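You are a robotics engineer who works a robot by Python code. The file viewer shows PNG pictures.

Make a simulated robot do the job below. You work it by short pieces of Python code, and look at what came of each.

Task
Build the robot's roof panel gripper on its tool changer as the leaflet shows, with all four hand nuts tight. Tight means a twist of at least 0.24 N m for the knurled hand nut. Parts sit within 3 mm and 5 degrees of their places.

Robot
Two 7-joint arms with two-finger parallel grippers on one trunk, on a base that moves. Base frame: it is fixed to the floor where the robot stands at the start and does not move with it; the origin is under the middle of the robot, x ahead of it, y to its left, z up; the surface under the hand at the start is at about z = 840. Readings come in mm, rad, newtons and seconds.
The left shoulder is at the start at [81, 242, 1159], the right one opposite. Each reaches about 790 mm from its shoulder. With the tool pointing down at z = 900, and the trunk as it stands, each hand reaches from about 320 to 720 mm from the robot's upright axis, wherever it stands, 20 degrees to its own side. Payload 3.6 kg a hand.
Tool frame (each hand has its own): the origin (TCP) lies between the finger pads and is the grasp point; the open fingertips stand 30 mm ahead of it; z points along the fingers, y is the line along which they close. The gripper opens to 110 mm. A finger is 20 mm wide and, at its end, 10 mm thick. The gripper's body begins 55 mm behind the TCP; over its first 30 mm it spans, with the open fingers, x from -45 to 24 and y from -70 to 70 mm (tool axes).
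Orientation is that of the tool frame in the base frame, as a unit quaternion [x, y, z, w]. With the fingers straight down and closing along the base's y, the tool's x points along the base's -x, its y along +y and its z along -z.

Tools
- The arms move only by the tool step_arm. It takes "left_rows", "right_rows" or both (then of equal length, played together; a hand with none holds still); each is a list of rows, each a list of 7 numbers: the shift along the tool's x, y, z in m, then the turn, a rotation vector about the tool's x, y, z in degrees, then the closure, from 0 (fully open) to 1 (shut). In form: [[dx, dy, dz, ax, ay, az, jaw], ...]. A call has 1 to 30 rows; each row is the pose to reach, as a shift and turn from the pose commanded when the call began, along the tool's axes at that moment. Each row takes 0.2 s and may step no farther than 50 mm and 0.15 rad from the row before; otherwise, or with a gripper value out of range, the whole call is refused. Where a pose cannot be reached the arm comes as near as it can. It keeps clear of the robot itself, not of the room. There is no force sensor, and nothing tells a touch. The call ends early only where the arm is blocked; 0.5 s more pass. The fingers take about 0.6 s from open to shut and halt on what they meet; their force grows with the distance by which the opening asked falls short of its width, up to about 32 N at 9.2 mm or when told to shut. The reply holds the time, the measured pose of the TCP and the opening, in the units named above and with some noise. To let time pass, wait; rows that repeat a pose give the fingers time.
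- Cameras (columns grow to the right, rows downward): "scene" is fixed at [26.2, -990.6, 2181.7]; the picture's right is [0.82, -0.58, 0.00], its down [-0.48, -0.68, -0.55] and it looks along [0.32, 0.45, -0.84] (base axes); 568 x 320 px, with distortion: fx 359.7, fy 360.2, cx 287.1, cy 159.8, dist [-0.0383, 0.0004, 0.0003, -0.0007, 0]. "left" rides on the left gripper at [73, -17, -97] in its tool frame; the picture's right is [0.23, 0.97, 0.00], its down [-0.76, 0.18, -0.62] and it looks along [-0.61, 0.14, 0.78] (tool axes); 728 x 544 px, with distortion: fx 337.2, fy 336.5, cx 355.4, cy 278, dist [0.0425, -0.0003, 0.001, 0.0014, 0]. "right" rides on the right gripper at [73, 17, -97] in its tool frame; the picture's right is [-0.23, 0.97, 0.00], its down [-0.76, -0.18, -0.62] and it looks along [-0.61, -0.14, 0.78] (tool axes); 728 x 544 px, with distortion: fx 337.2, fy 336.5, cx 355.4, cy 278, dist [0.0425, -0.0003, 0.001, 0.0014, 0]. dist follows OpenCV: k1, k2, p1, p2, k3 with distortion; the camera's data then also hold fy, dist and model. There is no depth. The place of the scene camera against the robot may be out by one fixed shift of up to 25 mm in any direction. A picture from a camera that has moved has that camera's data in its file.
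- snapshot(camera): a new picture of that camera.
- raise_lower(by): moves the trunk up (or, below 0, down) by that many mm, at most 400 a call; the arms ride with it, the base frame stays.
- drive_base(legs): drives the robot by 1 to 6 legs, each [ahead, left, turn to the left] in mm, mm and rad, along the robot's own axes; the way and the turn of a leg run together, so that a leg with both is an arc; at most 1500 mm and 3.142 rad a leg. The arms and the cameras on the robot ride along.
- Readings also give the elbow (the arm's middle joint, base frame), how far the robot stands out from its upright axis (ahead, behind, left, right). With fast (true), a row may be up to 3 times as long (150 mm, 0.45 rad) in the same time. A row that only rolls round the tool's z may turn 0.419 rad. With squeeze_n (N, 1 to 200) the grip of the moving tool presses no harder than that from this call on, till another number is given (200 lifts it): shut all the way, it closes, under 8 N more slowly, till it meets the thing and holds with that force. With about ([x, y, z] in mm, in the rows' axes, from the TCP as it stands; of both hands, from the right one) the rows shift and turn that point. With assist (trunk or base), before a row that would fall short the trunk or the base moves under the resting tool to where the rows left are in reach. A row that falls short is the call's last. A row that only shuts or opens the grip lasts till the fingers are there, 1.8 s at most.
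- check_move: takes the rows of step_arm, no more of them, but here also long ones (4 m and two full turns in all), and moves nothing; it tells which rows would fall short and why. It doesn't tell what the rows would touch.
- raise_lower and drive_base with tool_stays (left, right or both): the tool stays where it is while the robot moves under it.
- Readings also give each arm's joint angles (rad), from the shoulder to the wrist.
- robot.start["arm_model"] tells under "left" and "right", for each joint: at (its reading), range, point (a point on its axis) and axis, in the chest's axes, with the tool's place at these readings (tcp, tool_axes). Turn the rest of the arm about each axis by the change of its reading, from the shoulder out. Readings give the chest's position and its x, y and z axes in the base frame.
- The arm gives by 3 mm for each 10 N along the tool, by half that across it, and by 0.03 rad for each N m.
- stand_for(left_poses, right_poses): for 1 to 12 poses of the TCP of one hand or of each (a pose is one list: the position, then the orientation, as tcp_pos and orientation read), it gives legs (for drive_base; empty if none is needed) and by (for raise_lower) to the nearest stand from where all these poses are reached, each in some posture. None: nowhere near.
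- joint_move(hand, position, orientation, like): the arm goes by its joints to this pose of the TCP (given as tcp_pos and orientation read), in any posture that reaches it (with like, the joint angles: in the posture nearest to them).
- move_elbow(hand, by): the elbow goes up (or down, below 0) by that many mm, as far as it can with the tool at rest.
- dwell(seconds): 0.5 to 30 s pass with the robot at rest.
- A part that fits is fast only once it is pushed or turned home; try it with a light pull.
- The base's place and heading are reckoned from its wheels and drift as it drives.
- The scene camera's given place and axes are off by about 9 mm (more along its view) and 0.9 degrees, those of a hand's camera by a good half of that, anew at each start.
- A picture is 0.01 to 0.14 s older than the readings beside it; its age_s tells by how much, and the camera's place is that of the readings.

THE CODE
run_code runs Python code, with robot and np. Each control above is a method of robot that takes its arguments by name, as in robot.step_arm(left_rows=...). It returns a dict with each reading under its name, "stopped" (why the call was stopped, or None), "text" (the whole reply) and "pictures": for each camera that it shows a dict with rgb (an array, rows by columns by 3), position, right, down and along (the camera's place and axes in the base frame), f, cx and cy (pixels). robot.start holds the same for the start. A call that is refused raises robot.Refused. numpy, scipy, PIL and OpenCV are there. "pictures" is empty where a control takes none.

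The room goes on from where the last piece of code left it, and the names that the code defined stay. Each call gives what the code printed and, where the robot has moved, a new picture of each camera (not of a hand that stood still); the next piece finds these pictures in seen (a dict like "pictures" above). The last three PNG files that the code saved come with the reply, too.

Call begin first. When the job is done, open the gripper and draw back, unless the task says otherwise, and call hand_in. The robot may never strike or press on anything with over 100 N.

Request:
begin()

```text
The code runs in /workdir/runs/start0.
t: 0.0
left_tcp_pos: [471.4, 52.4, 1199.5]
left_orientation: [-0.001, 1.0, -0.001, -0.001]
left_gripper_width: 109.9
left_joint angles: [2.271, 0.288, -1.564, 1.429, 2.861, -2.241, 2.002]
left_elbow: [346.8, 302.4, 1313.5]
right_tcp_pos: [295.9, -242.3, 1157.4]
right_orientation: [0.0, 1.0, 0.0, 0.0]
right_gripper_width: 110.1
right_joint angles: [2.145, 1.072, -1.206, 2.353, -1.845, 2.452, -2.653]
right_elbow: [237.5, -501.1, 1234.4]
trunk travel left (down, up): [-275.0, 488.0]
robot x, y, heading: [3.8, 0.1, -0.002]
stands out: [529.0, 270.0, 364.0, 570.0]
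chest position: [62.4, -0.1, 1161.8]
chest axes: [[0.9852, 0.0, -0.1713], [0.0, 1.0, 0.0001], [0.1713, -0.0001, 0.9852]]
at 0 s; pictures: scene, right, left
```

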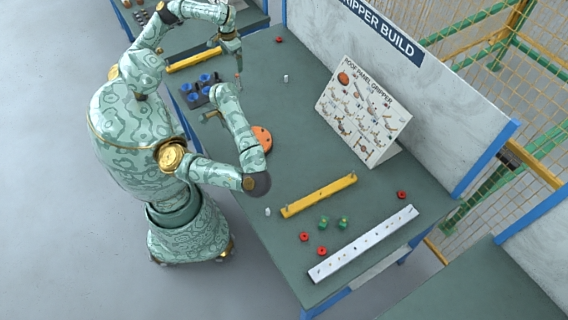

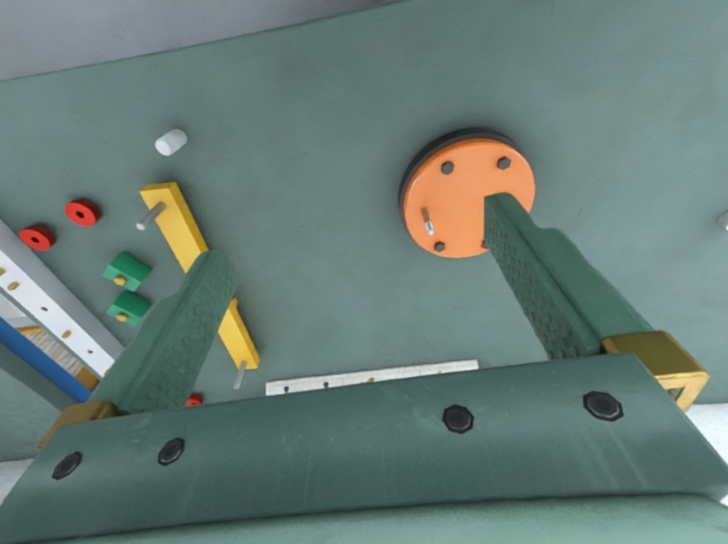

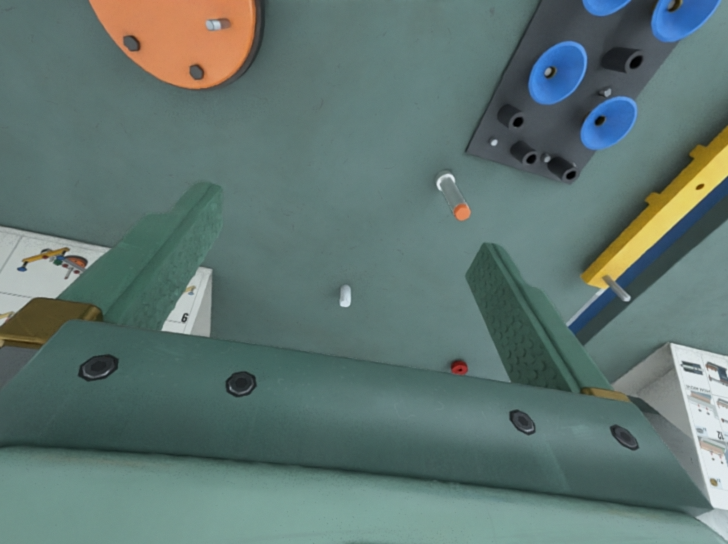

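```python
import numpy as np, cv2, json, time
from PIL import Image
from scipy.spatial.transform import Rotation as R
print(robot.start.keys())
for k,v in robot.start.items():
    if k not in('pictures','text'): print(k,v)
for k,p in robot.start['pictures'].items():
    print(k,{a:(b if a!='rgb' else b.shape) for a,b in p.items()})
im=robot.start['pictures']['scene']['rgb']
Image.fromarray(im).resize((568*3,320*3),Image.LANCZOS).save('scene_big.png')
print([m for m in dir(robot) if not m.startswith('_')])
```

```text
dict_keys(['stopped', 'text', 't', 'left_tcp_pos', 'left_orientation', 'left_gripper_width', 'left_joint angles', 'left_elbow', 'right_tcp_pos', 'right_orientation', 'right_gripper_width', 'right_joint angles', 'right_elbow', 'trunk travel left (down, up)', 'robot x, y, heading', 'stands out', 'chest position', 'chest axes', 'pictures', 'arm_model'])
stopped None
t 0.0
left_tcp_pos [471.4, 52.4, 1199.5]
left_orientation [-0.001, 1.0, -0.001, -0.001]
left_gripper_width 109.9
left_joint angles [2.271, 0.288, -1.564, 1.429, 2.861, -2.241, 2.002]
left_elbow [346.8, 302.4, 1313.5]
right_tcp_pos [295.9, -242.3, 1157.4]
right_orientation [0.0, 1.0, 0.0, 0.0]
right_gripper_width 110.1
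right_joint angles [2.145, 1.072, -1.206, 2.353, -1.845, 2.452, -2.653]
right_elbow [237.5, -501.1, 1234.4]
trunk travel left (down, up) [-275.0, 488.0]
robot x, y, heading [3.8, 0.1, -0.002]
stands out [529.0, 270.0, 364.0, 570.0]
chest position [62.4, -0.1, 1161.8]
chest axes [[0.9852, 0.0, -0.1713], [0.0, 1.0, 0.0001], [0.1713, -0.0001, 0.9852]]
arm_model {'left': {'at': [2.27102, 0.28833, -1.56329, 1.42942, 2.8599, -2.24048, 2.00119], 'range': [[-1.15192, 2.96706], [-0.40143, 2.56563], [-2.56563, 2.56563], [0.03491, 2.51327], [-2.86234, 2.86234], [-2.86234, 2.86234], [-3.00197, 3.00197]], 'point': [[19.4, 173.8, 0.2], [19.4, 241.8, 0.2], [87.9, 268.5, 58.0], [254.2, 302.6, 198.5], [303.4, 231.0, 240.9], [364.8, 53.0, 294.6], [374.2, 52.9, 240.5]], 'axis': [[0.0, -1.0, 0.0001], [-0.6448, 0.0001, 0.7643], [-0.7328, -0.2844, -0.6182], [0.6464, -0.0073, -0.7629], [-0.3135, 0.9091, -0.2744], [-0.8619, 0.3605, 0.3565], [-0.1725, 0.0011, 0.985]], 'slides': [False, False, False, False, False, False, False], 'tcp': [397.5, 52.7, 107.5], 'tool_axes': [[-0.985, -0.0016, -0.1725], [-0.0014, 1.0, -0.0013], [0.1725, -0.0011, -0.985]]}, 'right': {'at': [2.14449, 1.07093, -1.20672, 2.35253, -1.84394, 2.45201, -2.65203], 'range': [[-1.15192, 2.96706], [-0.40143, 2.56563], [-2.56563, 2.56563], [0.03491, 2.51327], [-2.86234, 2.86234], [-2.86234, 2.86234], [-3.00197, 3.00197]], 'point': [[19.3, -173.5, 0.2], [19.3, -241.6, 0.2], [57.0, -323.7, 24.6], [159.3, -502.3, 103.2], [184.1, -425.0, 155.6], [197.4, -241.7, 223.1], [206.8, -241.7, 168.9]], 'axis': [[0.0, -1.0, 0.0001], [0.5431, -0.0001, -0.8397], [0.4024, -0.8776, 0.2604], [-0.7699, -0.1706, 0.6149], [0.0679, 0.9362, 0.3447], [-0.3152, 0.7643, -0.5626], [0.1711, -0.0003, -0.9853]], 'slides': [False, False, False, False, False, False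, False], 'tcp': [229.9, -241.7, 35.9], 'tool_axes': [[-0.9853, 0.0004, -0.1711], [0.0005, 1.0, -0.0002], [0.1711, -0.0003, -0.9853]]}}
scene {'position': array([  26.2, -990.6, 2181.7]), 'right': array([ 0.8181, -0.5751,  0.    ]), 'down': array([-0.4806, -0.6837, -0.5492]), 'along': array([ 0.3158,  0.4493, -0.8357]), 'f': 359.7, 'cx': 287.1, 'cy': 159.8, 'fy': 360.2, 'dist': array([-0.0383,  0.0004,  0.0003, -0.0007,  0.    ]), 'model': 'radial', 'age_s': 0.042, 'rgb': (320, 568, 3)}
right {'position': array([ 220.9, -223.7, 1254.4]), 'right': array([ 2.290e-01,  9.734e-01, -7.000e-04]), 'down': array([ 0.7612, -0.1786,  0.6235]), 'along': array([ 0.6067, -0.1433, -0.7819]), 'f': 337.2, 'cx': 355.4, 'cy': 278.0, 'fy': 336.5, 'dist': array([ 0.0425, -0.0003,  0.001 ,  0.0014,  0.    ]), 'model': 'radial', 'age_s': 0.026, 'rgb': (544, 728, 3)}
left {'position': array([ 398.6,   36.2, 1296.5]), 'right': array([-0.2304,  0.9731, -0.0017]), 'down': array([0.7609, 0.1812, 0.623 ]), 'along': array([ 0.6065,  0.1423, -0.7822]), 'f': 337.2, 'cx': 355.4, 'cy': 278.0, 'fy': 336.5, 'dist': array([ 0.0425, -0.0003,  0.001 ,  0.0014,  0.    ]), 'model': 'radial', 'age_s': 0.03, 'rgb': (544, 728, 3)}
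['Refused', 'start']
at 0 s; pictures: scene_big.png
```

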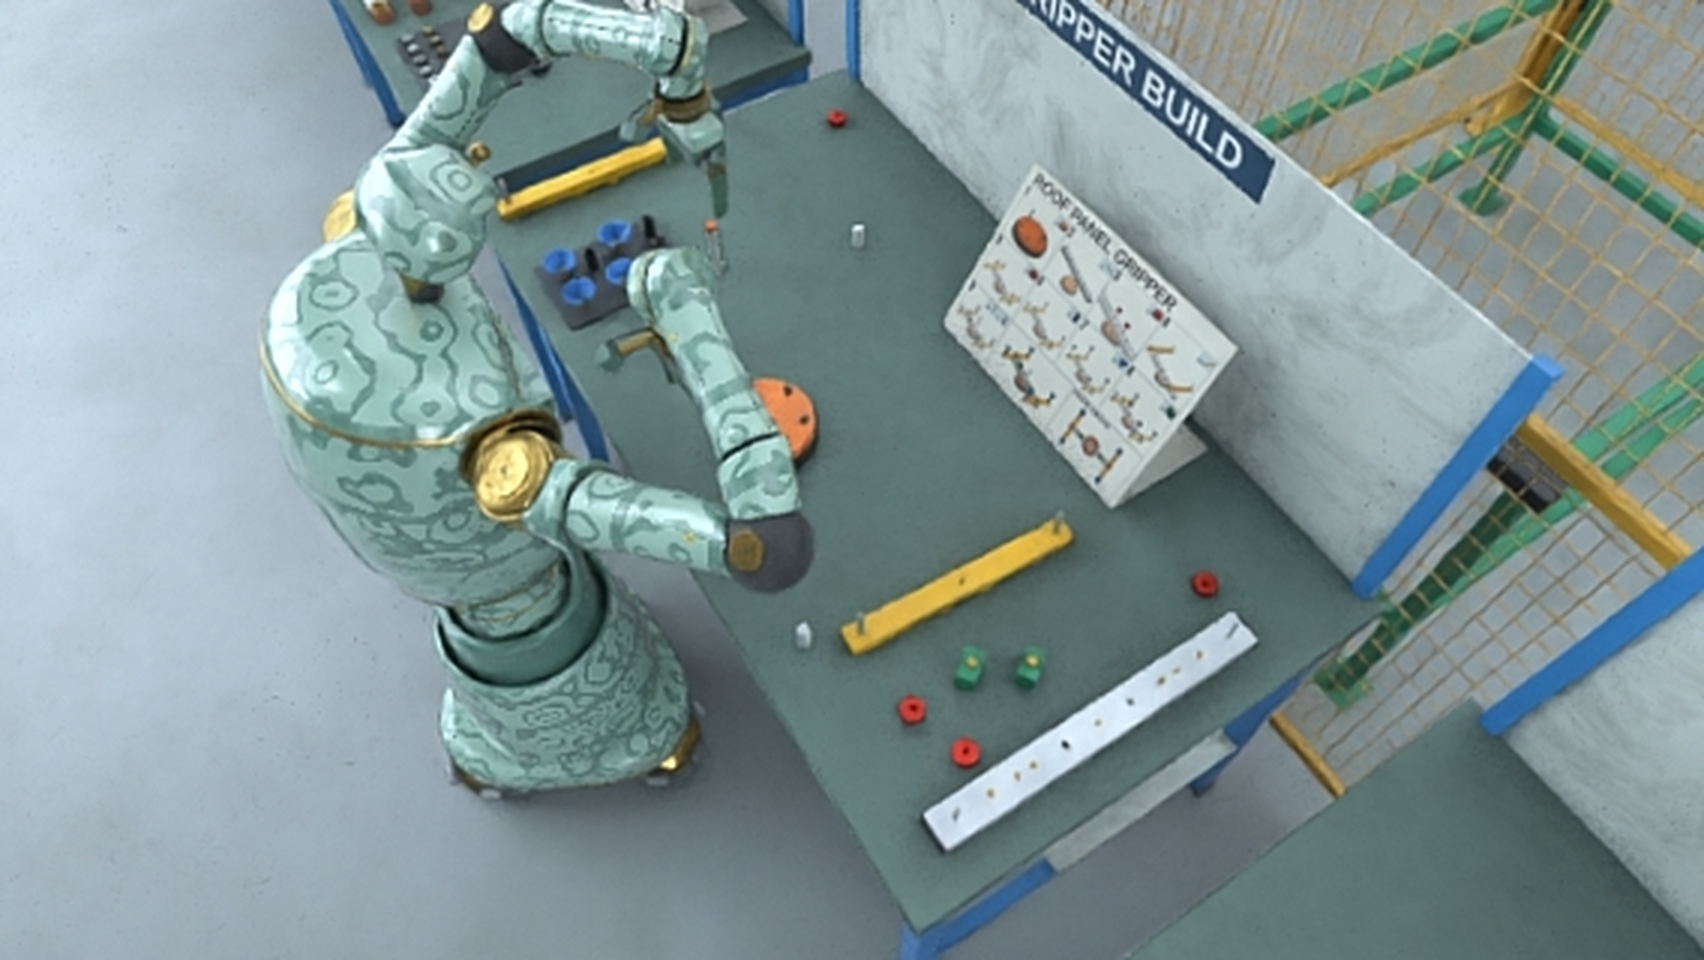

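```python
lib = r'''
import numpy as np, cv2, json, time, pickle
from PIL import Image
from scipy.spatial.transform import Rotation as R, Slerp
np.set_printoptions(precision=2,suppress=True,linewidth=160)
def Kof(p): return np.array([[p['f'],0,p['cx']],[0,p.get('fy',p['f']),p['cy']],[0,0,1.]])
def camR(p):
    M=np.array([p['right'],p['down'],p['along']],float).T
    u,s,vt=np.linalg.svd(M); return u@vt
def ray(p,uv):
    uv=np.array(uv,float).reshape(-1,1,2)
    n=cv2.undistortPoints(uv,Kof(p),np.array(p['dist'],float)).reshape(-1,2)
    d=np.c_[n,np.ones(len(n))]@camR(p).T
    return d/np.linalg.norm(d,axis=1)[:,None]
def onz(p,uv,z):
    d=ray(p,uv); o=np.array(p['position'],float)
    P=o+d*((z-o[2])/d[:,2])[:,None]
    return P[0] if np.ndim(uv)==1 else P
def proj(p,P):
    one=np.ndim(P)==1
    P=np.array(P,float).reshape(-1,3)
    c=(P-np.array(p['position']))@camR(p)
    uv,_=cv2.projectPoints(c,np.zeros(3),np.zeros(3),Kof(p),np.array(p['dist'],float))
    uv=uv.reshape(-1,2)
    return uv[0] if one else uv
def tri(obs):
    A=np.zeros((3,3));b=np.zeros(3)
    for p,uv in obs:
        d=ray(p,uv)[0];M=np.eye(3)-np.outer(d,d);A+=M;b+=M@np.array(p['position'])
    X=np.linalg.solve(A,b)
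    return X,[np.round(proj(p,X)-uv,1) for p,uv in obs]
def crop(p,box,s=4,name='crop.png',grid=0):
    im=p['rgb'] if isinstance(p,dict) else p
    x0,y0,x1,y1=[int(v) for v in box]
    x0=max(x0,0);y0=max(y0,0);x1=min(x1,im.shape[1]);y1=min(y1,im.shape[0])
    c=cv2.resize(np.ascontiguousarray(im[y0:y1,x0:x1]),None,fx=s,fy=s,interpolation=cv2.INTER_CUBIC)
    if grid:
        for x in range((x0//grid+1)*grid,x1,grid):
            X=int((x-x0+.5)*s); cv2.line(c,(X,0),(X,8),(255,255,0),1); cv2.putText(c,str(x),(X-12,20),0,0.4,(255,255,0),1)
            for y in range((y0//grid+1)*grid,y1,grid):
                Y=int((y-y0+.5)*s); cv2.circle(c,(X,Y),1,(255,0,255),-1)
        for y in range((y0//grid+1)*grid,y1,grid):
            Y=int((y-y0+.5)*s); cv2.line(c,(0,Y),(8,Y),(255,255,0),1); cv2.putText(c,str(y),(10,Y+4),0,0.4,(255,255,0),1)
    if name: Image.fromarray(c).save(name)
    return c
'''
open('lib1.py','w').write(lib); exec(lib)
S0=robot.start['pictures']
sc=S0['scene']
pts=dict(leafBL=(945,325),leafBR=(1112,505),nut1=(837,120),nut2=(1205,585),nut3=(912,712),nut4=(965,753),sp1=(858,243),sp2=(804,642),yb1a=(850,645),yb1b=(1065,535),beama=(935,835),beamb=(1245,630),g1=(968,675),g2=(1030,675),yb2a=(505,212),yb2b=(665,150),pin=(718,270),tblFR=(915,930),tblBR=(1380,615),tblBL=(850,72),disc=(775,420))
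for k,v in pts.items(): print(k,onz(sc,np.array(v)/3-1/3,845))
print(onz(S0['right'],(469,198),870),onz(S0['left'],(160,0),870))
```

```text
leafBL [ 817.33 -100.91  845.  ]
leafBR [ 805.7  -517.38  845.  ]
nut1 [964.88 428.49 845.  ]
nut2 [ 823.3  -690.97  845.  ]
nut3 [ 377.21 -603.78  845.  ]
nut4 [ 399.76 -686.89  845.  ]
sp1 [808.58 135.3  845.  ]
sp2 [ 316.98 -440.04  845.  ]
yb1a [ 365.3  -479.39  845.  ]
yb1b [ 715.77 -516.17  845.  ]
beama [ 306.08 -747.29  845.  ]
beamb [ 818.81 -772.47  845.  ]
g1 [ 468.67 -605.16  845.  ]
g2 [ 536.02 -652.71  845.  ]
yb2a [339.08 563.11 845.  ]
yb2b [654.05 542.58 845.  ]
pin [576.64 219.87 845.  ]
tblFR [ 220.46 -821.73  845.  ]
tblBR [ 989.52 -865.8   845.  ]
tblBL [1069.32  535.48  845.  ]
disc [ 485.32 -103.8   845.  ]
[ 429.18 -131.    870.  ] [ 441.53 -146.43  870.  ]
at 0 s; pictures: none, as the robot has not moved
```

```python
lib2 = r'''
ST={}
CMD={}
JAW={'left':0.0,'right':0.0}
LOG=[]
def upd(r):
    for k,v in r.items():
        if k not in('pictures',): ST[k]=v
    return r
def meas(h):
    return np.array(ST[h+'_tcp_pos'],float), R.from_quat(ST[h+'_orientation'])
def sync(h=None):
    for k in ([h] if h else ['left','right']): CMD[k]=meas(k)
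DOWN=R.from_quat([0,1,0,0])
def ori(yaw=0,pitch=0,roll=0):
    # fingers down; yaw about base z; pitch>0 tilts fingers forward (away from camera side)
    return R.from_euler('z',yaw,degrees=True)*R.from_euler('y',-pitch,degrees=True)*R.from_euler('x',roll,degrees=True)*DOWN
def ypr(Rm):
    a=(Rm*DOWN.inv()).as_euler('ZYX',degrees=True); return np.array([a[0],-a[1],a[2]])
def path(p0,R0,p1,R1,step=40,astep=0.12,nmin=1):
    d=np.linalg.norm(p1-p0); rv=(R0.inv()*R1).as_rotvec(); a=np.linalg.norm(rv)
    n=max(nmin,int(np.ceil(max(d/step,a/astep)-1e-9)))
    return [(p0+(p1-p0)*(i/n),R0*R.from_rotvec(rv*i/n)) for i in range(1,n+1)]
def torows(h,poses,jaws):
    p0,R0=CMD[h]
    rows=[]
    for (p,Rm),j in zip(poses,jaws):
        rows.append([float(v) for v in np.r_[R0.inv().apply(p-p0)/1000,np.degrees((R0.inv()*Rm).as_rotvec()),j]])
    return rows
def play(h,poses,jaws=None,verbose=True,**kw):
    if jaws is None: jaws=[JAW[h]]*len(poses)
    i=0
    while i<len(poses):
        n=min(30,len(poses)-i)
        # keep total rotation under 170 deg per call
        for k in range(n):
            if (CMD[h][1].inv()*poses[i+k][1]).magnitude()>2.9: n=max(k,1);break
        rows=torows(h,poses[i:i+n],jaws[i:i+n])
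        r=upd(robot.step_arm(**{h+'_rows':rows},**kw))
        CMD[h]=poses[i+n-1]; JAW[h]=jaws[i+n-1]
        i+=n
        if r['stopped']:
            print('STOPPED',r['stopped']); print(r['text'][:600]); sync(h); break
    if verbose: show(h)
    return r
def show(h):
    p,Rm=meas(h)
    print(h,'pos',p,'ypr',ypr(Rm),'w',ST[h+'_gripper_width'],'err',p-CMD[h][0],np.degrees((Rm*CMD[h][1].inv()).as_rotvec()),'t',ST['t'])
def go(h,p=None,Rm=None,jaw=None,step=40,astep=0.12,nmin=1,**kw):
    p0,R0=CMD[h]
    p=p0 if p is None else np.array(p,float); Rm=R0 if Rm is None else Rm
    P=path(p0,R0,p,Rm,step,astep,nmin)
    return play(h,P,[JAW[h] if jaw is None else jaw]*len(P),**kw)
def gos(h,wps,jaw=None,step=40,astep=0.12,**kw):
    p0,R0=CMD[h];P=[]
    for p,Rm in wps:
        p=p0 if p is None else np.array(p,float); Rm=R0 if Rm is None else Rm
        P+=path(p0,R0,p,Rm,step,astep); p0,R0=p,Rm
    return play(h,P,[JAW[h] if jaw is None else jaw]*len(P),**kw)
def rel(h,d,**kw): return go(h,CMD[h][0]+np.array(d,float),**kw)
def jw(w): return float(np.clip(1-w/110,0,1))
def grip(h,w,**kw): return play(h,[CMD[h]],[jw(w)],**kw)
def chk(h,wps):
    poses=[(np.array(p,float),Rm) for p,Rm in wps]
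    r=robot.check_move(**{h+'_rows':torows(h,poses,[JAW[h]]*len(poses))})
    return r['text']
PICS=[]
def snap(h,name=None):
    r=upd(robot.snapshot(camera=h))
    p=dict(r['pictures'][h]); p['cam']=h
    if h!='scene': p['tcp']=meas(h); p['cmd']=CMD[h]; p['w']=ST[h+'_gripper_width']
    p['base']=ST.get('robot x, y, heading'); p['id']=len(PICS)
    PICS.append(p)
    if name: Image.fromarray(p['rgb']).save(name)
    return p
'''
open('lib2.py','w').write(lib2); exec(lib2)
upd(robot.start); sync()
for uv,y in(((1037,165),-101),((1238,347),-517)):
    d=ray(sc,np.array(uv)/3)[0]; o=sc['position']; print(o+d*(y-o[1])/d[1])
print(chk('right',[([600,-310,1200],ori(0,35))]))
print(chk('right',[([650,-310,1150],ori(0,40))]))
```

```text
[ 972.17 -101.   1099.62]
[ 972.32 -517.   1084.8 ]
every row is in reach
every row is in reach
at 0 s; pictures: scene
```

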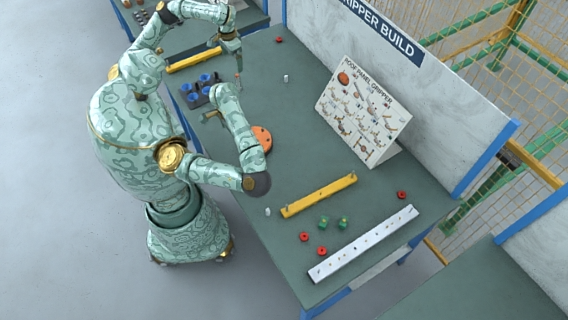

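```python
CAMT={'right':np.array([73,17,-97.]),'left':np.array([73,-17,-97.])}
def look(h,campos,yaw,pitch):
    y0=13.25 if h=='right' else -13.25
    Rm=ori(yaw,pitch)*R.from_euler('z',-y0,degrees=True)
    return np.array(campos,float)-Rm.apply(CAMT[h]),Rm
p,Rm=look('right',[630,-310,1140],0,33)
print(p,ypr(Rm),chk('right',[(p,Rm)]))
go('right',p,Rm)
a=snap('right')
Image.fromarray(a['rgb'][::-1,::-1]).resize((728*2,544*2),Image.LANCZOS).save('a.png')
```

```text
[ 745.69 -309.82 1099.47] [15.68 32.01 -8.47] right hand would fall short: row 1 (row 1: joint 7 at its end (1 is at the shoulder); short by 130.0 mm and 0.175 rad; another posture of the arm reaches the last pose; with assist the robot looks for a place from which the rows are in reach)
right pos [ 614.9 -289.3 1115.4] ypr [10.21 23.12 -4.68] w 110.1 err [-130.79   20.52   15.93] [ 1.28  9.43 -3.7 ] t 3.1
at 3 s; pictures: scene, right, a.png
```

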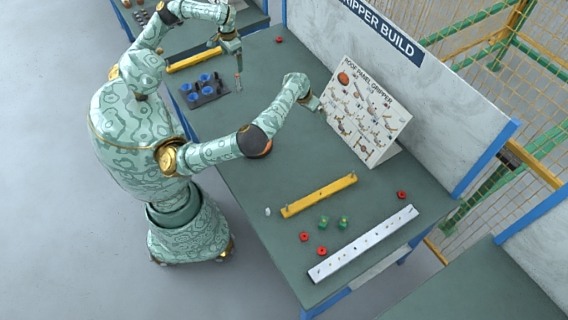

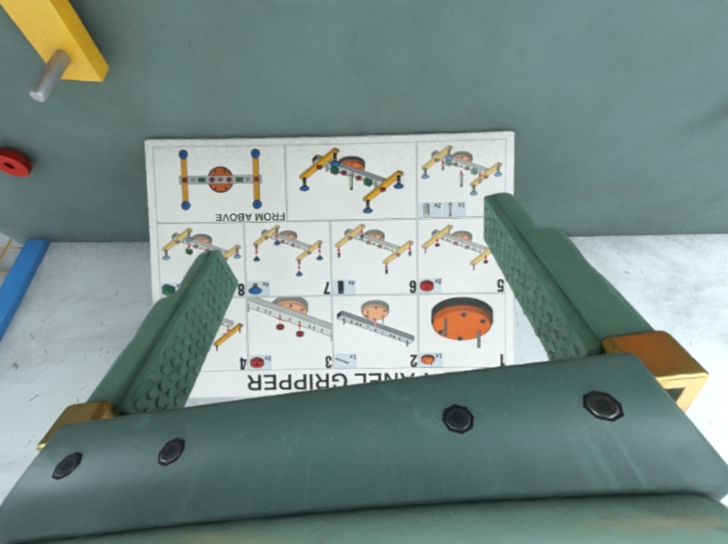

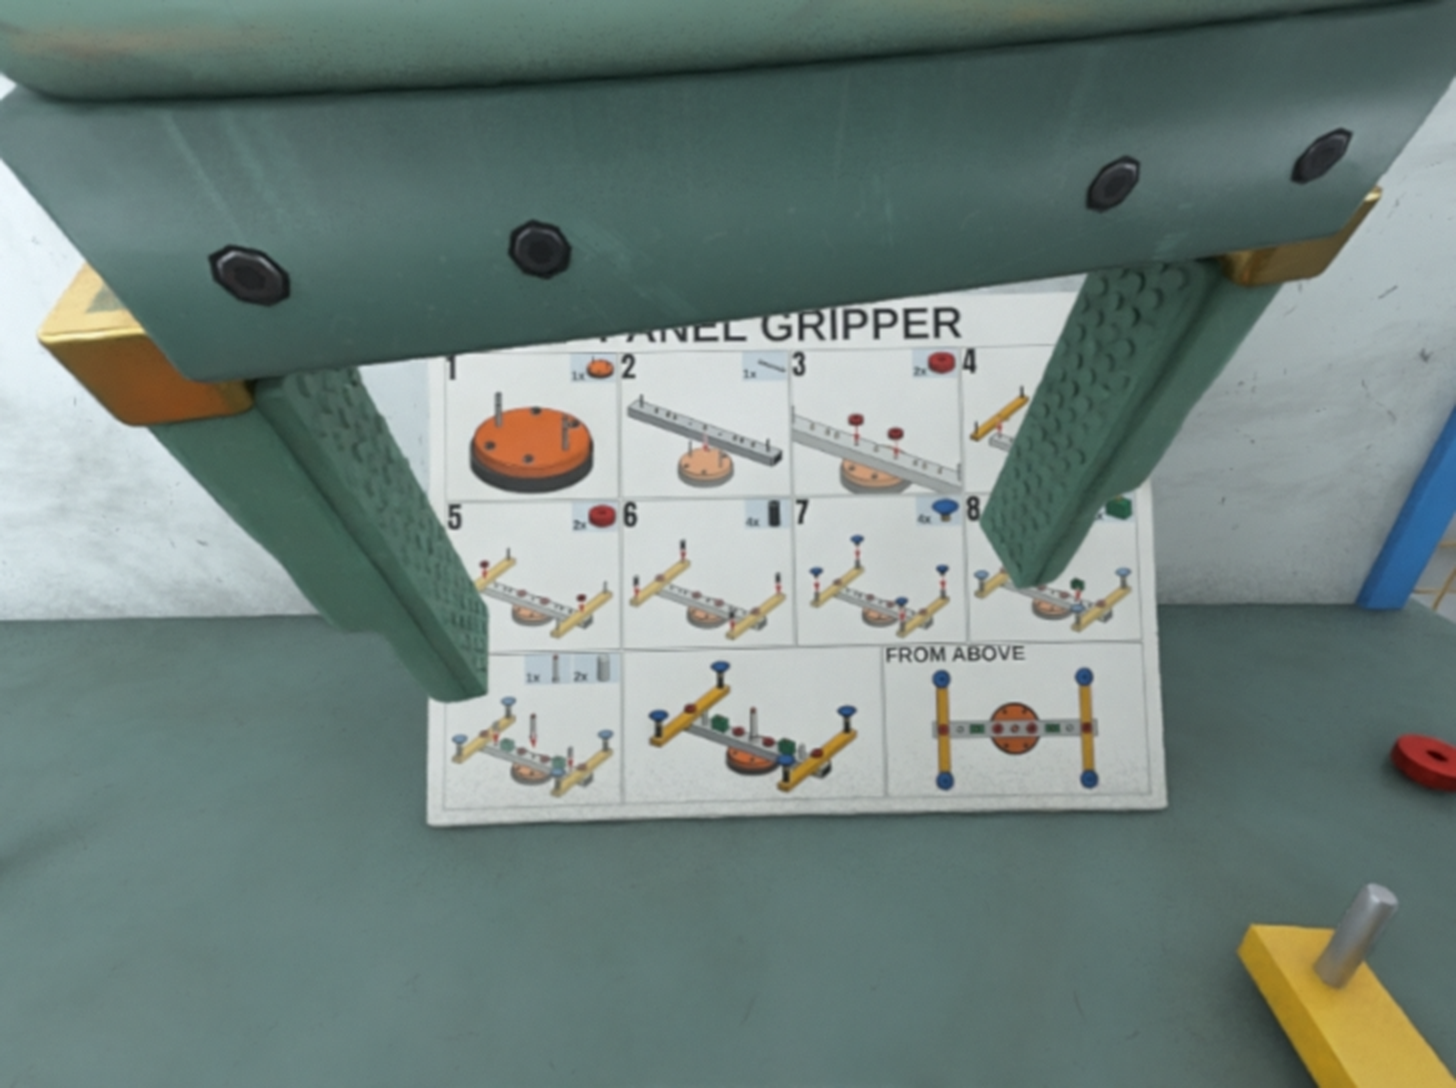

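```python
print(ST['text'])
lib3=r'''
AM=robot.start['arm_model']
def fk_chest(h,q,full=False):
    m=AM[h];Rc=np.eye(3);t=np.zeros(3);ax=[];pt=[]
    for i in range(7):
        a=np.array(m['axis'][i]);a=a/np.linalg.norm(a);p=np.array(m['point'][i])
        ax.append(Rc@a);pt.append(Rc@p+t)
        Ri=R.from_rotvec(a*(q[i]-m['at'][i])).as_matrix()
        t=Rc@(p-Ri@p)+t;Rc=Rc@Ri
    T=np.array(m['tool_axes']).T;u,s,vt=np.linalg.svd(T);T=u@vt
    P=Rc@np.array(m['tcp'])+t
    if full: return P,Rc@T,np.array(ax),np.array(pt)
    return P,Rc@T
def chest():
    C=np.array(ST['chest axes']).T;u,s,vt=np.linalg.svd(C);return np.array(ST['chest position'],float),u@vt
def fk(h,q):
    c,C=chest();P,T=fk_chest(h,q);return C@P+c,R.from_matrix(C@T)
def ik(h,p,Rm,q0,ch=None,it=80,margin=0.03,center=0.0):
    c,C=ch or chest();Pt=C.T@(np.array(p,float)-c);Tt=C.T@Rm.as_matrix()
    rg=np.array(AM[h]['range']);lo=rg[:,0]+margin;hi=rg[:,1]-margin;q=np.clip(np.array(q0,float),lo,hi)
    for k in range(it):
        P,T,ax,pt=fk_chest(h,q,True)
        e=np.r_[(Pt-P)/300,R.from_matrix(Tt@T.T).as_rotvec()]
        if np.linalg.norm(e)<1e-4 and (center==0 or k>it//2): break
        J=np.vstack([(np.cross(ax,P-pt)/300).T,ax.T])
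        fr=np.ones(7,bool)
        for _ in range(3):
            Jf=J*fr
            Ji=Jf.T@np.linalg.inv(Jf@Jf.T+1e-3*np.eye(6)); dq=Ji@e
            if center and k<=it//2:
                u=(q-(lo+hi)/2)/((hi-lo)/2); dq+=(np.eye(7)*fr-Ji@Jf)@(-center*u**3)
            bad=((q+dq<lo)&(q<=lo+1e-6))|((q+dq>hi)&(q>=hi-1e-6))
            if not (bad&fr).any():break
            fr&=~bad
        s=min(1,0.4/max(1e-9,np.abs(dq).max()));q=np.clip(q+dq*s,lo,hi)
    P,T,ax,pt=fk_chest(h,q,True)
    e=np.r_[(Pt-P)/300,R.from_matrix(Tt@T.T).as_rotvec()]
    return q,np.linalg.norm(e),C@pt[3]+c
def qnow(h): return np.array(ST[h+'_joint angles'],float)
def iks(h,p,Rm,n=40,ch=None,seed=0):
    rg=np.array(AM[h]['range']);rs=np.random.RandomState(seed);out=[]
    for i in range(n):
        q,e,el=ik(h,p,Rm,rs.uniform(rg[:,0],rg[:,1]),ch,center=0.3)
        if e<2e-3 and not any(np.abs(q-o[0]).max()<0.35 for o in out):
            out.append((q,np.minimum(q-rg[:,0],rg[:,1]-q).min(),el))
    return sorted(out,key=lambda o:-o[1])
'''
open('lib3.py','w').write(lib3); exec(lib3)
print(fk('right',qnow('right'))[0],meas('right')[0])
for uv,uvs in(((514,131),(945,325)),((146,140),(1112,505))):
    print(tri([(a,np.array(uv)),(sc,np.array(uvs)/3-1/3)]),onz(a,uv,845))
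for o in iks('right',p,Rm): print(o)
print()
for o in iks('right',[450,-200,950],ori(0)): print(o)
```

```text
taken
[ 614.79 -290.5  1116.02] [ 614.9 -289.3 1115.4]
(array([839.03, -78.61, 794.17]), [array([5.4, 5.9]), array([0.1, 2.1])]) [ 785.96 -114.99  845.  ]
(array([ 775.93, -529.16,  861.27]), [array([ 8.1, 16.4]), array([-2.5,  3.3])]) [ 766.5  -536.99  845.  ]
(array([ 1.66,  0.43, -0.85,  0.82,  1.41, -1.73,  0.52]), np.float64(0.7896786196851963), array([ 375.87, -351.07, 1153.43]))
(array([ 1.54,  0.25, -0.3 ,  0.82,  1.  , -1.91,  0.43]), np.float64(0.6521263314555711), array([ 386.02, -310.84, 1124.25]))
(array([ 1.57, -0.07,  0.49,  0.82,  0.22, -1.91,  0.08]), np.float64(0.33520532040977696), array([ 394.24, -234.76, 1129.92]))
(array([ 1.9 ,  0.51, -1.52,  0.82, -2.14,  1.43,  2.83]), np.float64(0.17078759612698624), array([ 364.31, -369.84, 1204.89]))
(array([ 1.79, -0.25,  1.23,  0.82, -0.58, -1.63, -0.28]), np.float64(0.14722911551607404), array([ 390.26, -189.89, 1182.19]))
(array([ 1.83, -0.27,  1.34,  0.82,  1.52,  1.58,  1.89]), np.float64(0.13542916215897738), array([ 388.88, -187.12, 1191.74]))

(array([ 1.97,  0.81, -1.91,  2.01, -1.98,  1.61, -2.45]), np.float64(0.4997070753534847), array([ 314.08, -447.89, 1201.98]))
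(array([ 1.74,  0.84, -1.62,  2.01,  2.13, -1.84,  1.76]), np.float64(0.499633233786831), array([ 312.52, -454.26, 1154.9 ]))
(array([-0.84,  2.49,  0.8 ,  2.01,  2.18, -1.22,  1.45]), np.float64(0.0733733684848894), array([ 313.97, -413.83, 1279.76]))
(array([-0.78,  2.54,  0.72,  2.01, -1.57,  1.14, -2.36]), np.float64(0.029999999999999805), array([ 313.49, -403.61, 1293.85]))
at 3 s; pictures: none, as the robot has not moved
```

```python
lib4=r'''
def play(h,poses,jaws=None,verbose=True,**kw):
    if jaws is None: jaws=[JAW[h]]*len(poses)
    i=0
    while i<len(poses):
        n=min(30,len(poses)-i)
        for k in range(n):
            if (CMD[h][1].inv()*poses[i+k][1]).magnitude()>2.9: n=max(k,1);break
        rows=torows(h,poses[i:i+n],jaws[i:i+n])
        r=upd(robot.step_arm(**{h+'_rows':rows},**kw))
        CMD[h]=poses[i+n-1]; JAW[h]=jaws[i+n-1]
        i+=n
        head=r['text'].split('\nt:')[0] if not r['text'].startswith('t:') else ''
        LOG.append(r['text'])
        pm,Rmm=meas(h)
        far=np.linalg.norm(pm-CMD[h][0])>12 or (Rmm*CMD[h][1].inv()).magnitude()>0.08
        if r['stopped'] or 'short' in r['text'] or 'blocked' in r['text'] or far:
            print('!!! STOPPED',r['stopped'],'|',r['text'][:700]); show(h)
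            raise Halt()
    if verbose: show(h)
    return r
class Halt(Exception): pass
def jmove(h,p,Rm,like=None):
    kw={} if like is None else dict(like=[float(v) for v in like])
    r=upd(robot.joint_move(hand=h,position=[float(v) for v in p],orientation=[float(v) for v in Rm.as_quat()],**kw))
    CMD[h]=(np.array(p,float),Rm); print(r['text'].split('\n')[0],r['stopped']); show(h); print(qnow(h)); return r
'''
open('lib4.py','w').write(lib4); exec(lib4)
sync('right')
r=go('right',[520,-300,1150],ori(0,20))
print(r['text'])
p,Rm=look('right',[450,-310,1200],-3,30)
for o in iks('right',p,Rm): print(o)
```

```text
right pos [ 518.8 -301.4 1151.2] ypr [-0.1  20.28 -0.1 ] w 110.1 err [-1.2 -1.4  1.2] [-0.09 -0.28 -0.13] t 4.2
t: 4.2
left_tcp_pos: [471.2, 52.7, 1199.8]
left_orientation: [-0.001, 1.0, -0.001, -0.001]
left_gripper_width: 109.9
left_joint angles: [2.271, 0.288, -1.564, 1.429, 2.861, -2.241, 2.0]
left_elbow: [348.4, 302.8, 1312.3]
right_tcp_pos: [518.8, -301.4, 1151.2]
right_orientation: [0.001, 0.984, -0.001, 0.176]
right_gripper_width: 110.1
right_joint angles: [2.621, 0.932, -2.168, 1.829, -1.792, 1.607, -2.845]
right_elbow: [224.6, -478.7, 1306.7]
right joints allow a turn about the tool's z of: [5.934, -0.175]
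trunk travel left (down, up): [-275.0, 488.0]
robot x, y, heading: [3.8, 0.1, -0.002]
stands out: [540.0, 270.0, 365.0, 555.0]
chest position: [61.4, 0.3, 1160.7]
chest axes: [[0.9853, 0.0001, -0.1707], [-0.0001, 1.0, 0.0], [0.1707, 0.0, 0.9853]]
(array([ 1.92,  0.99, -1.29,  1.77,  2.02, -1.98,  1.22]), np.float64(0.7434459834966445), array([ 270.77, -486.51, 1200.45]))
(array([-0.46,  2.27,  0.81,  1.77,  2.12, -1.32,  0.94]), np.float64(0.2964821566764848), array([ 224.55, -466.63, 1320.82]))
(array([-0.34,  2.37,  0.61,  1.77, -1.59,  1.16, -2.92]), np.float64(0.07832812299468106), array([ 215.57, -447.75, 1350.73]))
(array([ 2.79, -0.37,  2.52,  1.77, -1.83, -0.94, -0.88]), np.float64(0.02999999999999997), array([ 248.13, -143.83, 1403.69]))
(array([ 2.79, -0.37,  2.52,  1.77,  0.82,  0.94,  1.76]), np.float64(0.02999999999999997), array([ 248.14, -143.83, 1403.69]))
(array([ 2.56,  0.93, -2.15,  1.77, -1.89,  1.45, -2.97]), np.float64(0.029999999999999805), array([ 232.42, -477.04, 1297.29]))
at 4 s; pictures: scene, right
```

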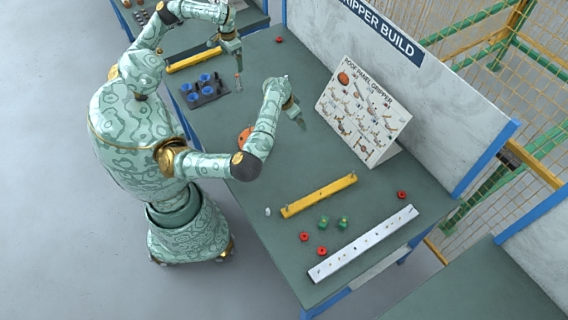

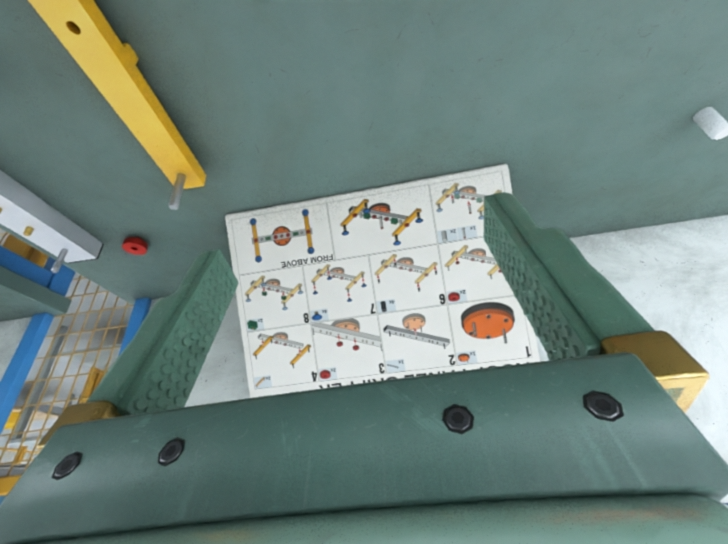

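```python
p,Rm=look('right',[430,-310,1200],-3,30)
jmove('right',p,Rm,[1.92,0.99,-1.29,1.77,2.02,-1.98,1.22])
p,Rm=look('right',[615,-320,1130],-3,35)
print(p,chk('right',[(p,Rm)]))
go('right',p,Rm)
a=snap('right')
crop(a['rgb'][::-1,::-1],(50,140,680,544),2.5,'a.png');
```

```text
t: 9.3 None
right pos [ 542.6 -315.4 1152.2] ypr [12.3  29.32 -7.52] w 110.1 err [-0.67  0.35 -1.27] [ 0.06 -0.19  0.1 ] t 9.3
[ 1.91  1.04 -1.27  1.86  2.04 -1.99  1.27]
[ 731.88 -325.94 1093.53] every row is in reach
right pos [ 730.6 -325.7 1094.8] ypr [12.79 33.53 -8.92] w 110.1 err [-1.28  0.24  1.27] [ 0.06  0.44 -0.14] t 10.8
at 11 s; pictures: scene, right, a.png
```

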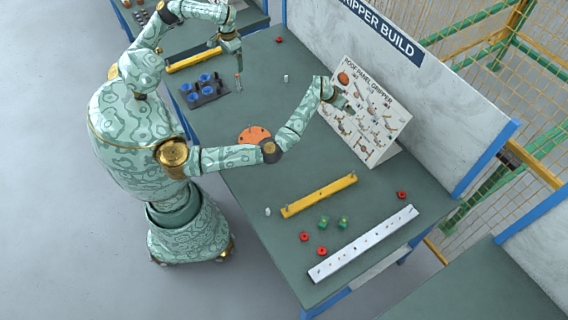

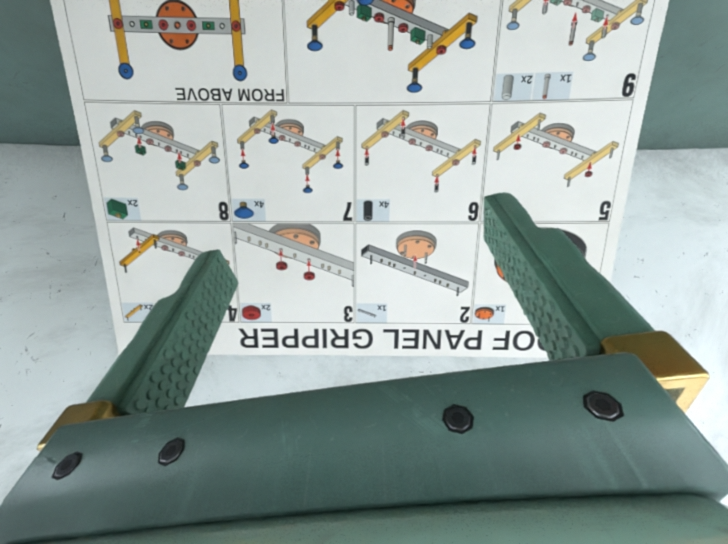

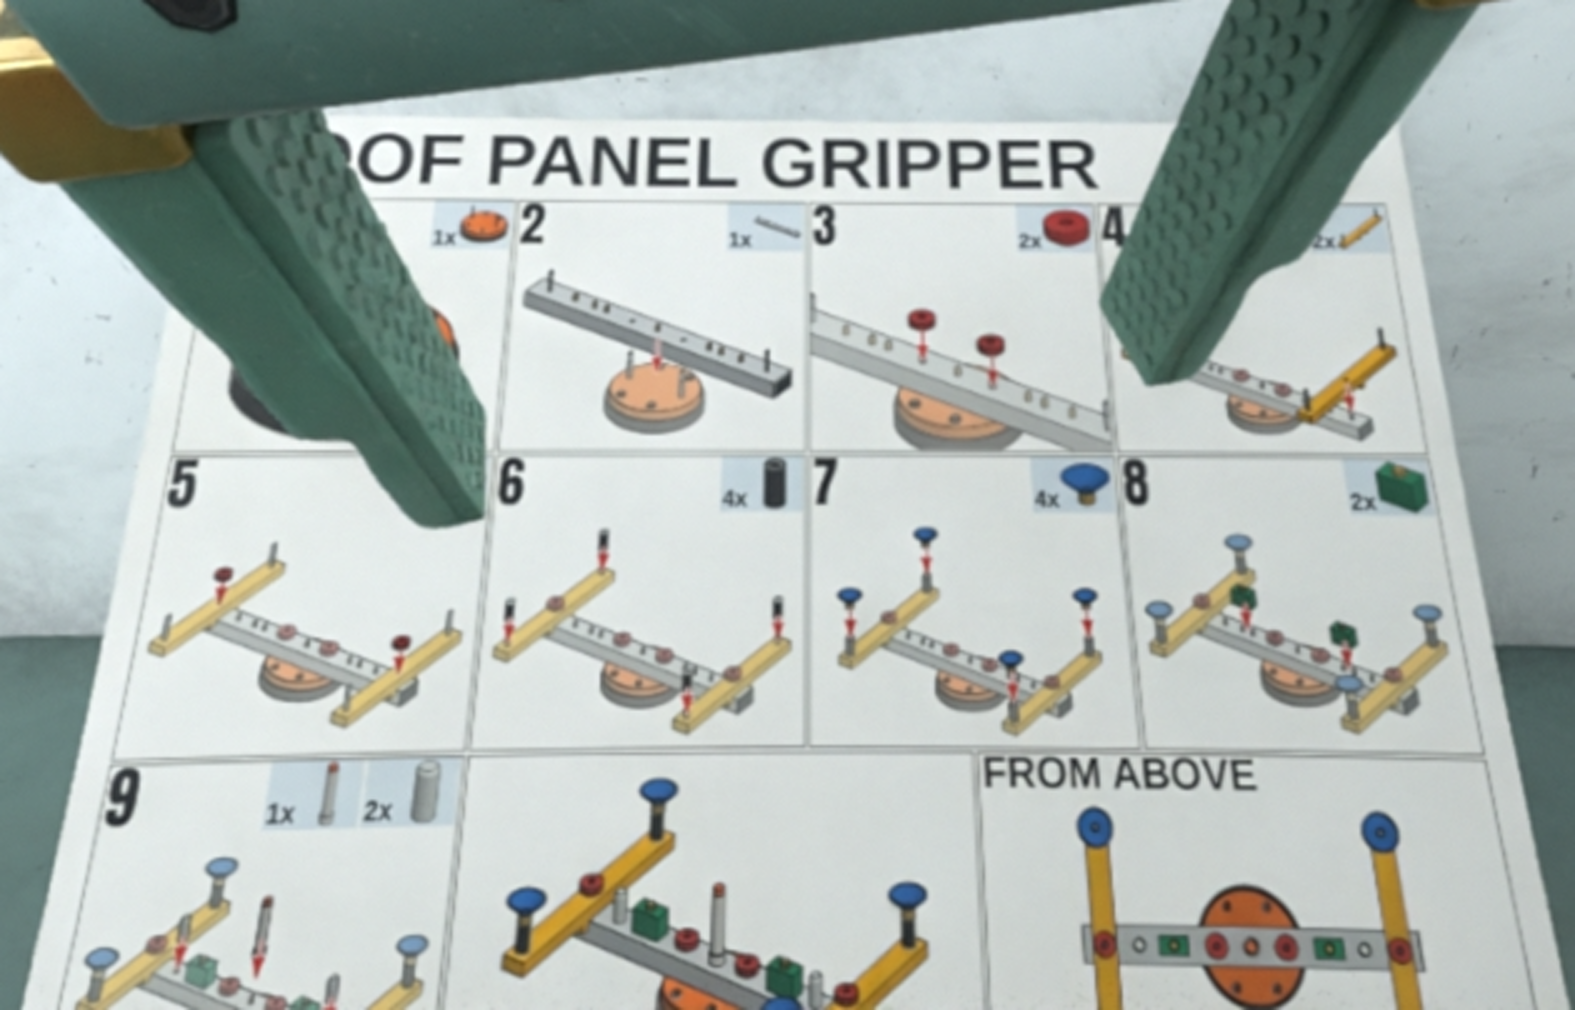

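```python
a0=PICS[0]; a1=PICS[1]
# grid crossings seen in both
pairs=[((416,218),(493,102)),((286,221),(286,102)),((332,295),(356,223)),((247,295),(230,223)),((157,223),(84,102)),((333,369),(356,322)),((418,368),(472,323))]
X=[]
for u0,u1 in pairs:
    x,e=tri([(a0,np.array(u0)),(a1,np.array(u1))]);X.append(x);print(x,e)
X=np.array(X);c=X.mean(0);n=np.linalg.svd(X-c)[2][2];n*=np.sign(n[2]);print(c,n,(X-c)@n)
LC,LN=c,n
print('cam dist',(a1['position']-c)@n,'tcp',(meas('right')[0]-c)@n)
```

```text
[ 815.71 -230.69  939.72] [array([0.8, 1.4]), array([-1. , -2.4])]
[ 820.53 -381.26  928.61] [array([0.2, 0. ]), array([-0.4, -0.1])]
[ 852.24 -329.46 1013.74] [array([0.3, 1.3]), array([-0.4, -1.9])]
[ 849.34 -427.31 1011.75] [array([-0.5,  2.2]), array([ 0.6, -3.2])]
[ 821.36 -538.11  922.57] [array([-0.6,  0.6]), array([ 0.8, -1. ])]
[ 881.91 -330.85 1088.13] [array([ 0.2, -0.2]), array([-0.2,  0.3])]
[ 892.96 -236.91 1087.38] [array([-0. ,  0.1]), array([ 0. , -0.1])]
[ 847.72 -353.51  998.84] [-0.92 -0.02  0.4 ] [ 3.38 -2.93  1.46  4.98 -3.45  4.3  -7.73]
cam dist 267.0047203306902 tcp 145.35992507604195
at 11 s; pictures: none, as the robot has not moved
```

```python
LN=np.array([-0.9,0.03,0.42]);LN/=np.linalg.norm(LN)
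def leafview(y,z,d=205):
    # camera at d from plane, at height z
    x=LC[0]+(d-(y-LC[1])*LN[1]-(z-LC[2])*LN[2])/LN[0]
    p,Rm=look('right',[x,y,z],-3,25)
    tips=[(p+Rm.apply([0,s*65,30])-LC)@LN for s in(-1,1)]
    return p,Rm,tips
p,Rm,t=leafview(-400,1020);print(p,t,chk('right',[(p,Rm)]))
go('right',p,Rm);a=snap('right');crop(a['rgb'][::-1,::-1],(100,260,728,544),2.5,'a.png');
p,Rm,t=leafview(-230,1020);print(p,t,chk('right',[(p,Rm)]))
go('right',p,Rm);a=snap('right');crop(a['rgb'][::-1,::-1],(50,260,680,544),2.5,'b.png');
```

```text
[ 738.5  -405.52  963.76] [np.float64(51.066748153742225), np.float64(68.02973970527898)] every row is in reach
right pos [ 739.1 -405.3  962.4] ypr [11.51 24.4  -5.91] w 110.1 err [ 0.6   0.22 -1.36] [ 0.19 -0.08  0.02] t 12.3
[ 744.17 -235.52  963.76] [np.float64(51.06674815374225), np.float64(68.029739705279)] every row is in reach
right pos [ 743.  -235.4  963.3] ypr [11.41 24.4  -6.01] w 110.1 err [-1.17  0.12 -0.46] [ 0.1  -0.09 -0.11] t 13.8
at 14 s; pictures: scene, right, a.png, b.png
```

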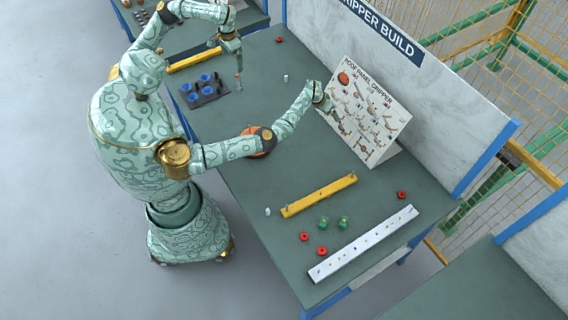

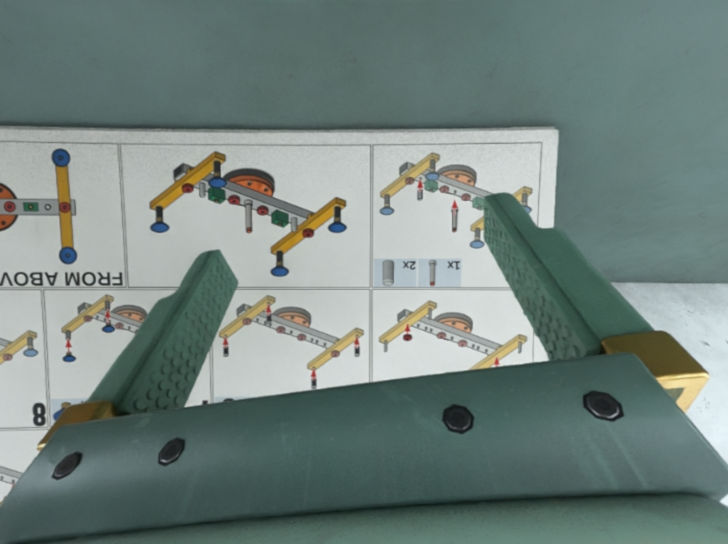

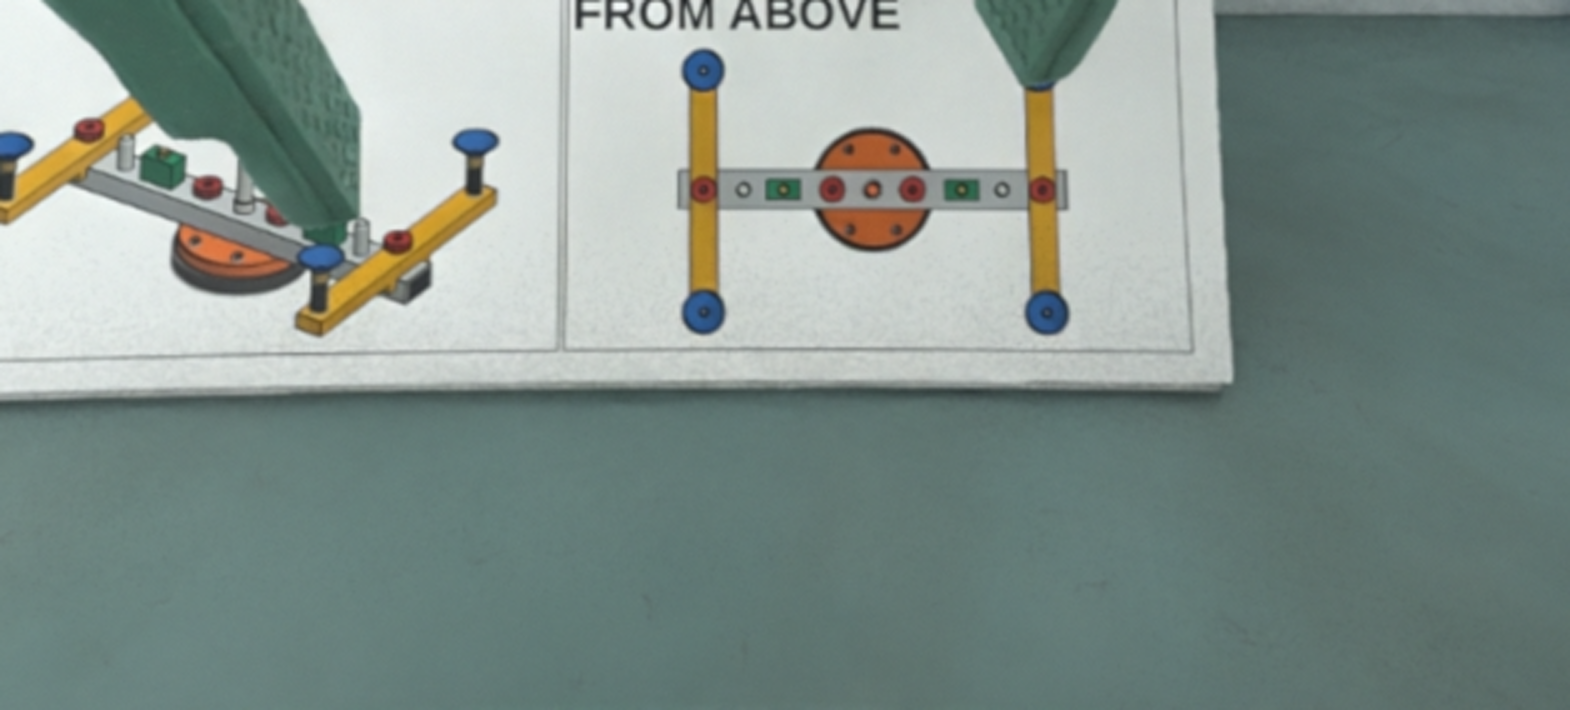

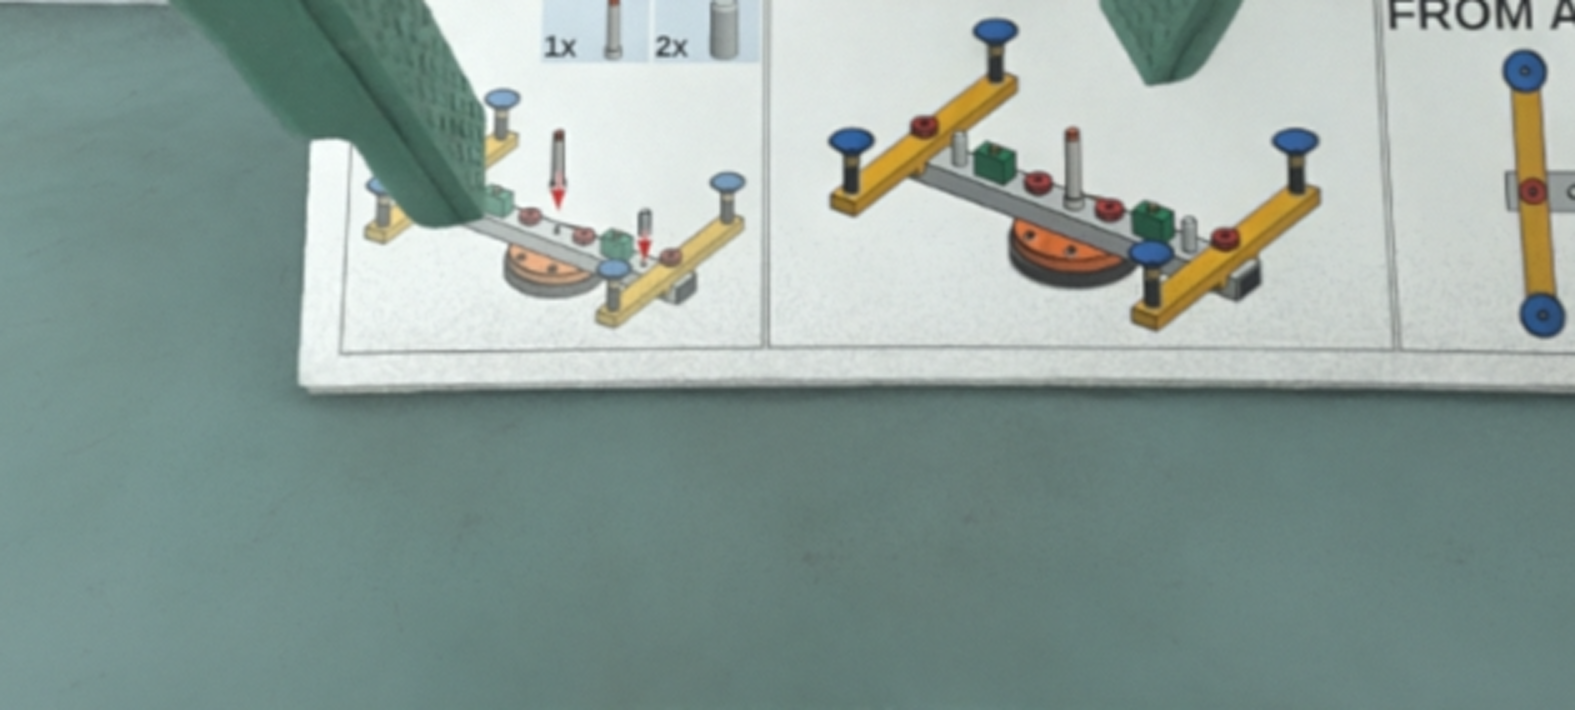

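```python
p,Rm,t=leafview(-420,1150);print(p,t,chk('right',[(p,Rm)]))
go('right',p,Rm);a=snap('right');crop(a['rgb'][::-1,::-1],(150,230,600,544),3.5,'a.png');
p,Rm,t=leafview(-240,1150);print(p,t,chk('right',[(p,Rm)]))
go('right',p,Rm);a=snap('right');crop(a['rgb'][::-1,::-1],(150,230,600,544),3.5,'b.png');
```

```text
[ 798.5  -425.52 1093.76] [np.float64(51.06674815374217), np.float64(68.02973970527887)] right hand would fall short: row 1 (row 1: the arm is stretched; short by 151.0 mm and 0.0 rad; no clear posture reaches the last pose from here; it does with the base 200.0 mm ahead and 0.0 to the left; with assist the robot looks for a place from which the rows are in reach)
!!! STOPPED None | t: 14.9
left_tcp_pos: [471.5, 52.8, 1199.6]
left_orientation: [-0.001, 1.0, -0.001, -0.001]
left_gripper_width: 109.9
left_joint angles: [2.265, 0.288, -1.562, 1.429, 2.857, -2.241, 2.002]
left_elbow: [346.4, 297.9, 1311.3]
right_tcp_pos: [759.9, -304.4, 1009.6]
right_orientation: [-0.087, 0.972, -0.029, 0.215]
right_gripper_width: 110.1
right_joint angles: [1.735, 0.209, -1.19, 0.248, 1.585, -1.445, 0.264]
right_elbow: [394.1, -280.0, 1169.2]
right hand out of reach, approached as far as the arm can: row 3 (row 3: the arm is stretched; short by 34.0 mm and 0.0 rad)
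right joints allow a turn about the tool's z of: [2.793, -3.316]
trunk travel left (down, up): [-275.0, 488.0]
robot x, y, head
right pos [ 759.9 -304.4 1009.6] ypr [11.51 24.4  -5.91] w 110.1 err [-38.6  121.12 -84.16] [ 0.19 -0.08  0.02] t 14.9
Traceback (most recent call last):
  File "code10", line 3, in <module>
    go('right',p,Rm);a=snap('right');crop(a['rgb'][::-1,::-1],(150,230,600,544),3.5,'a.png');
    ~~^^^^^^^^^^^^^^
Halt
at 15 s; pictures: scene, right
```

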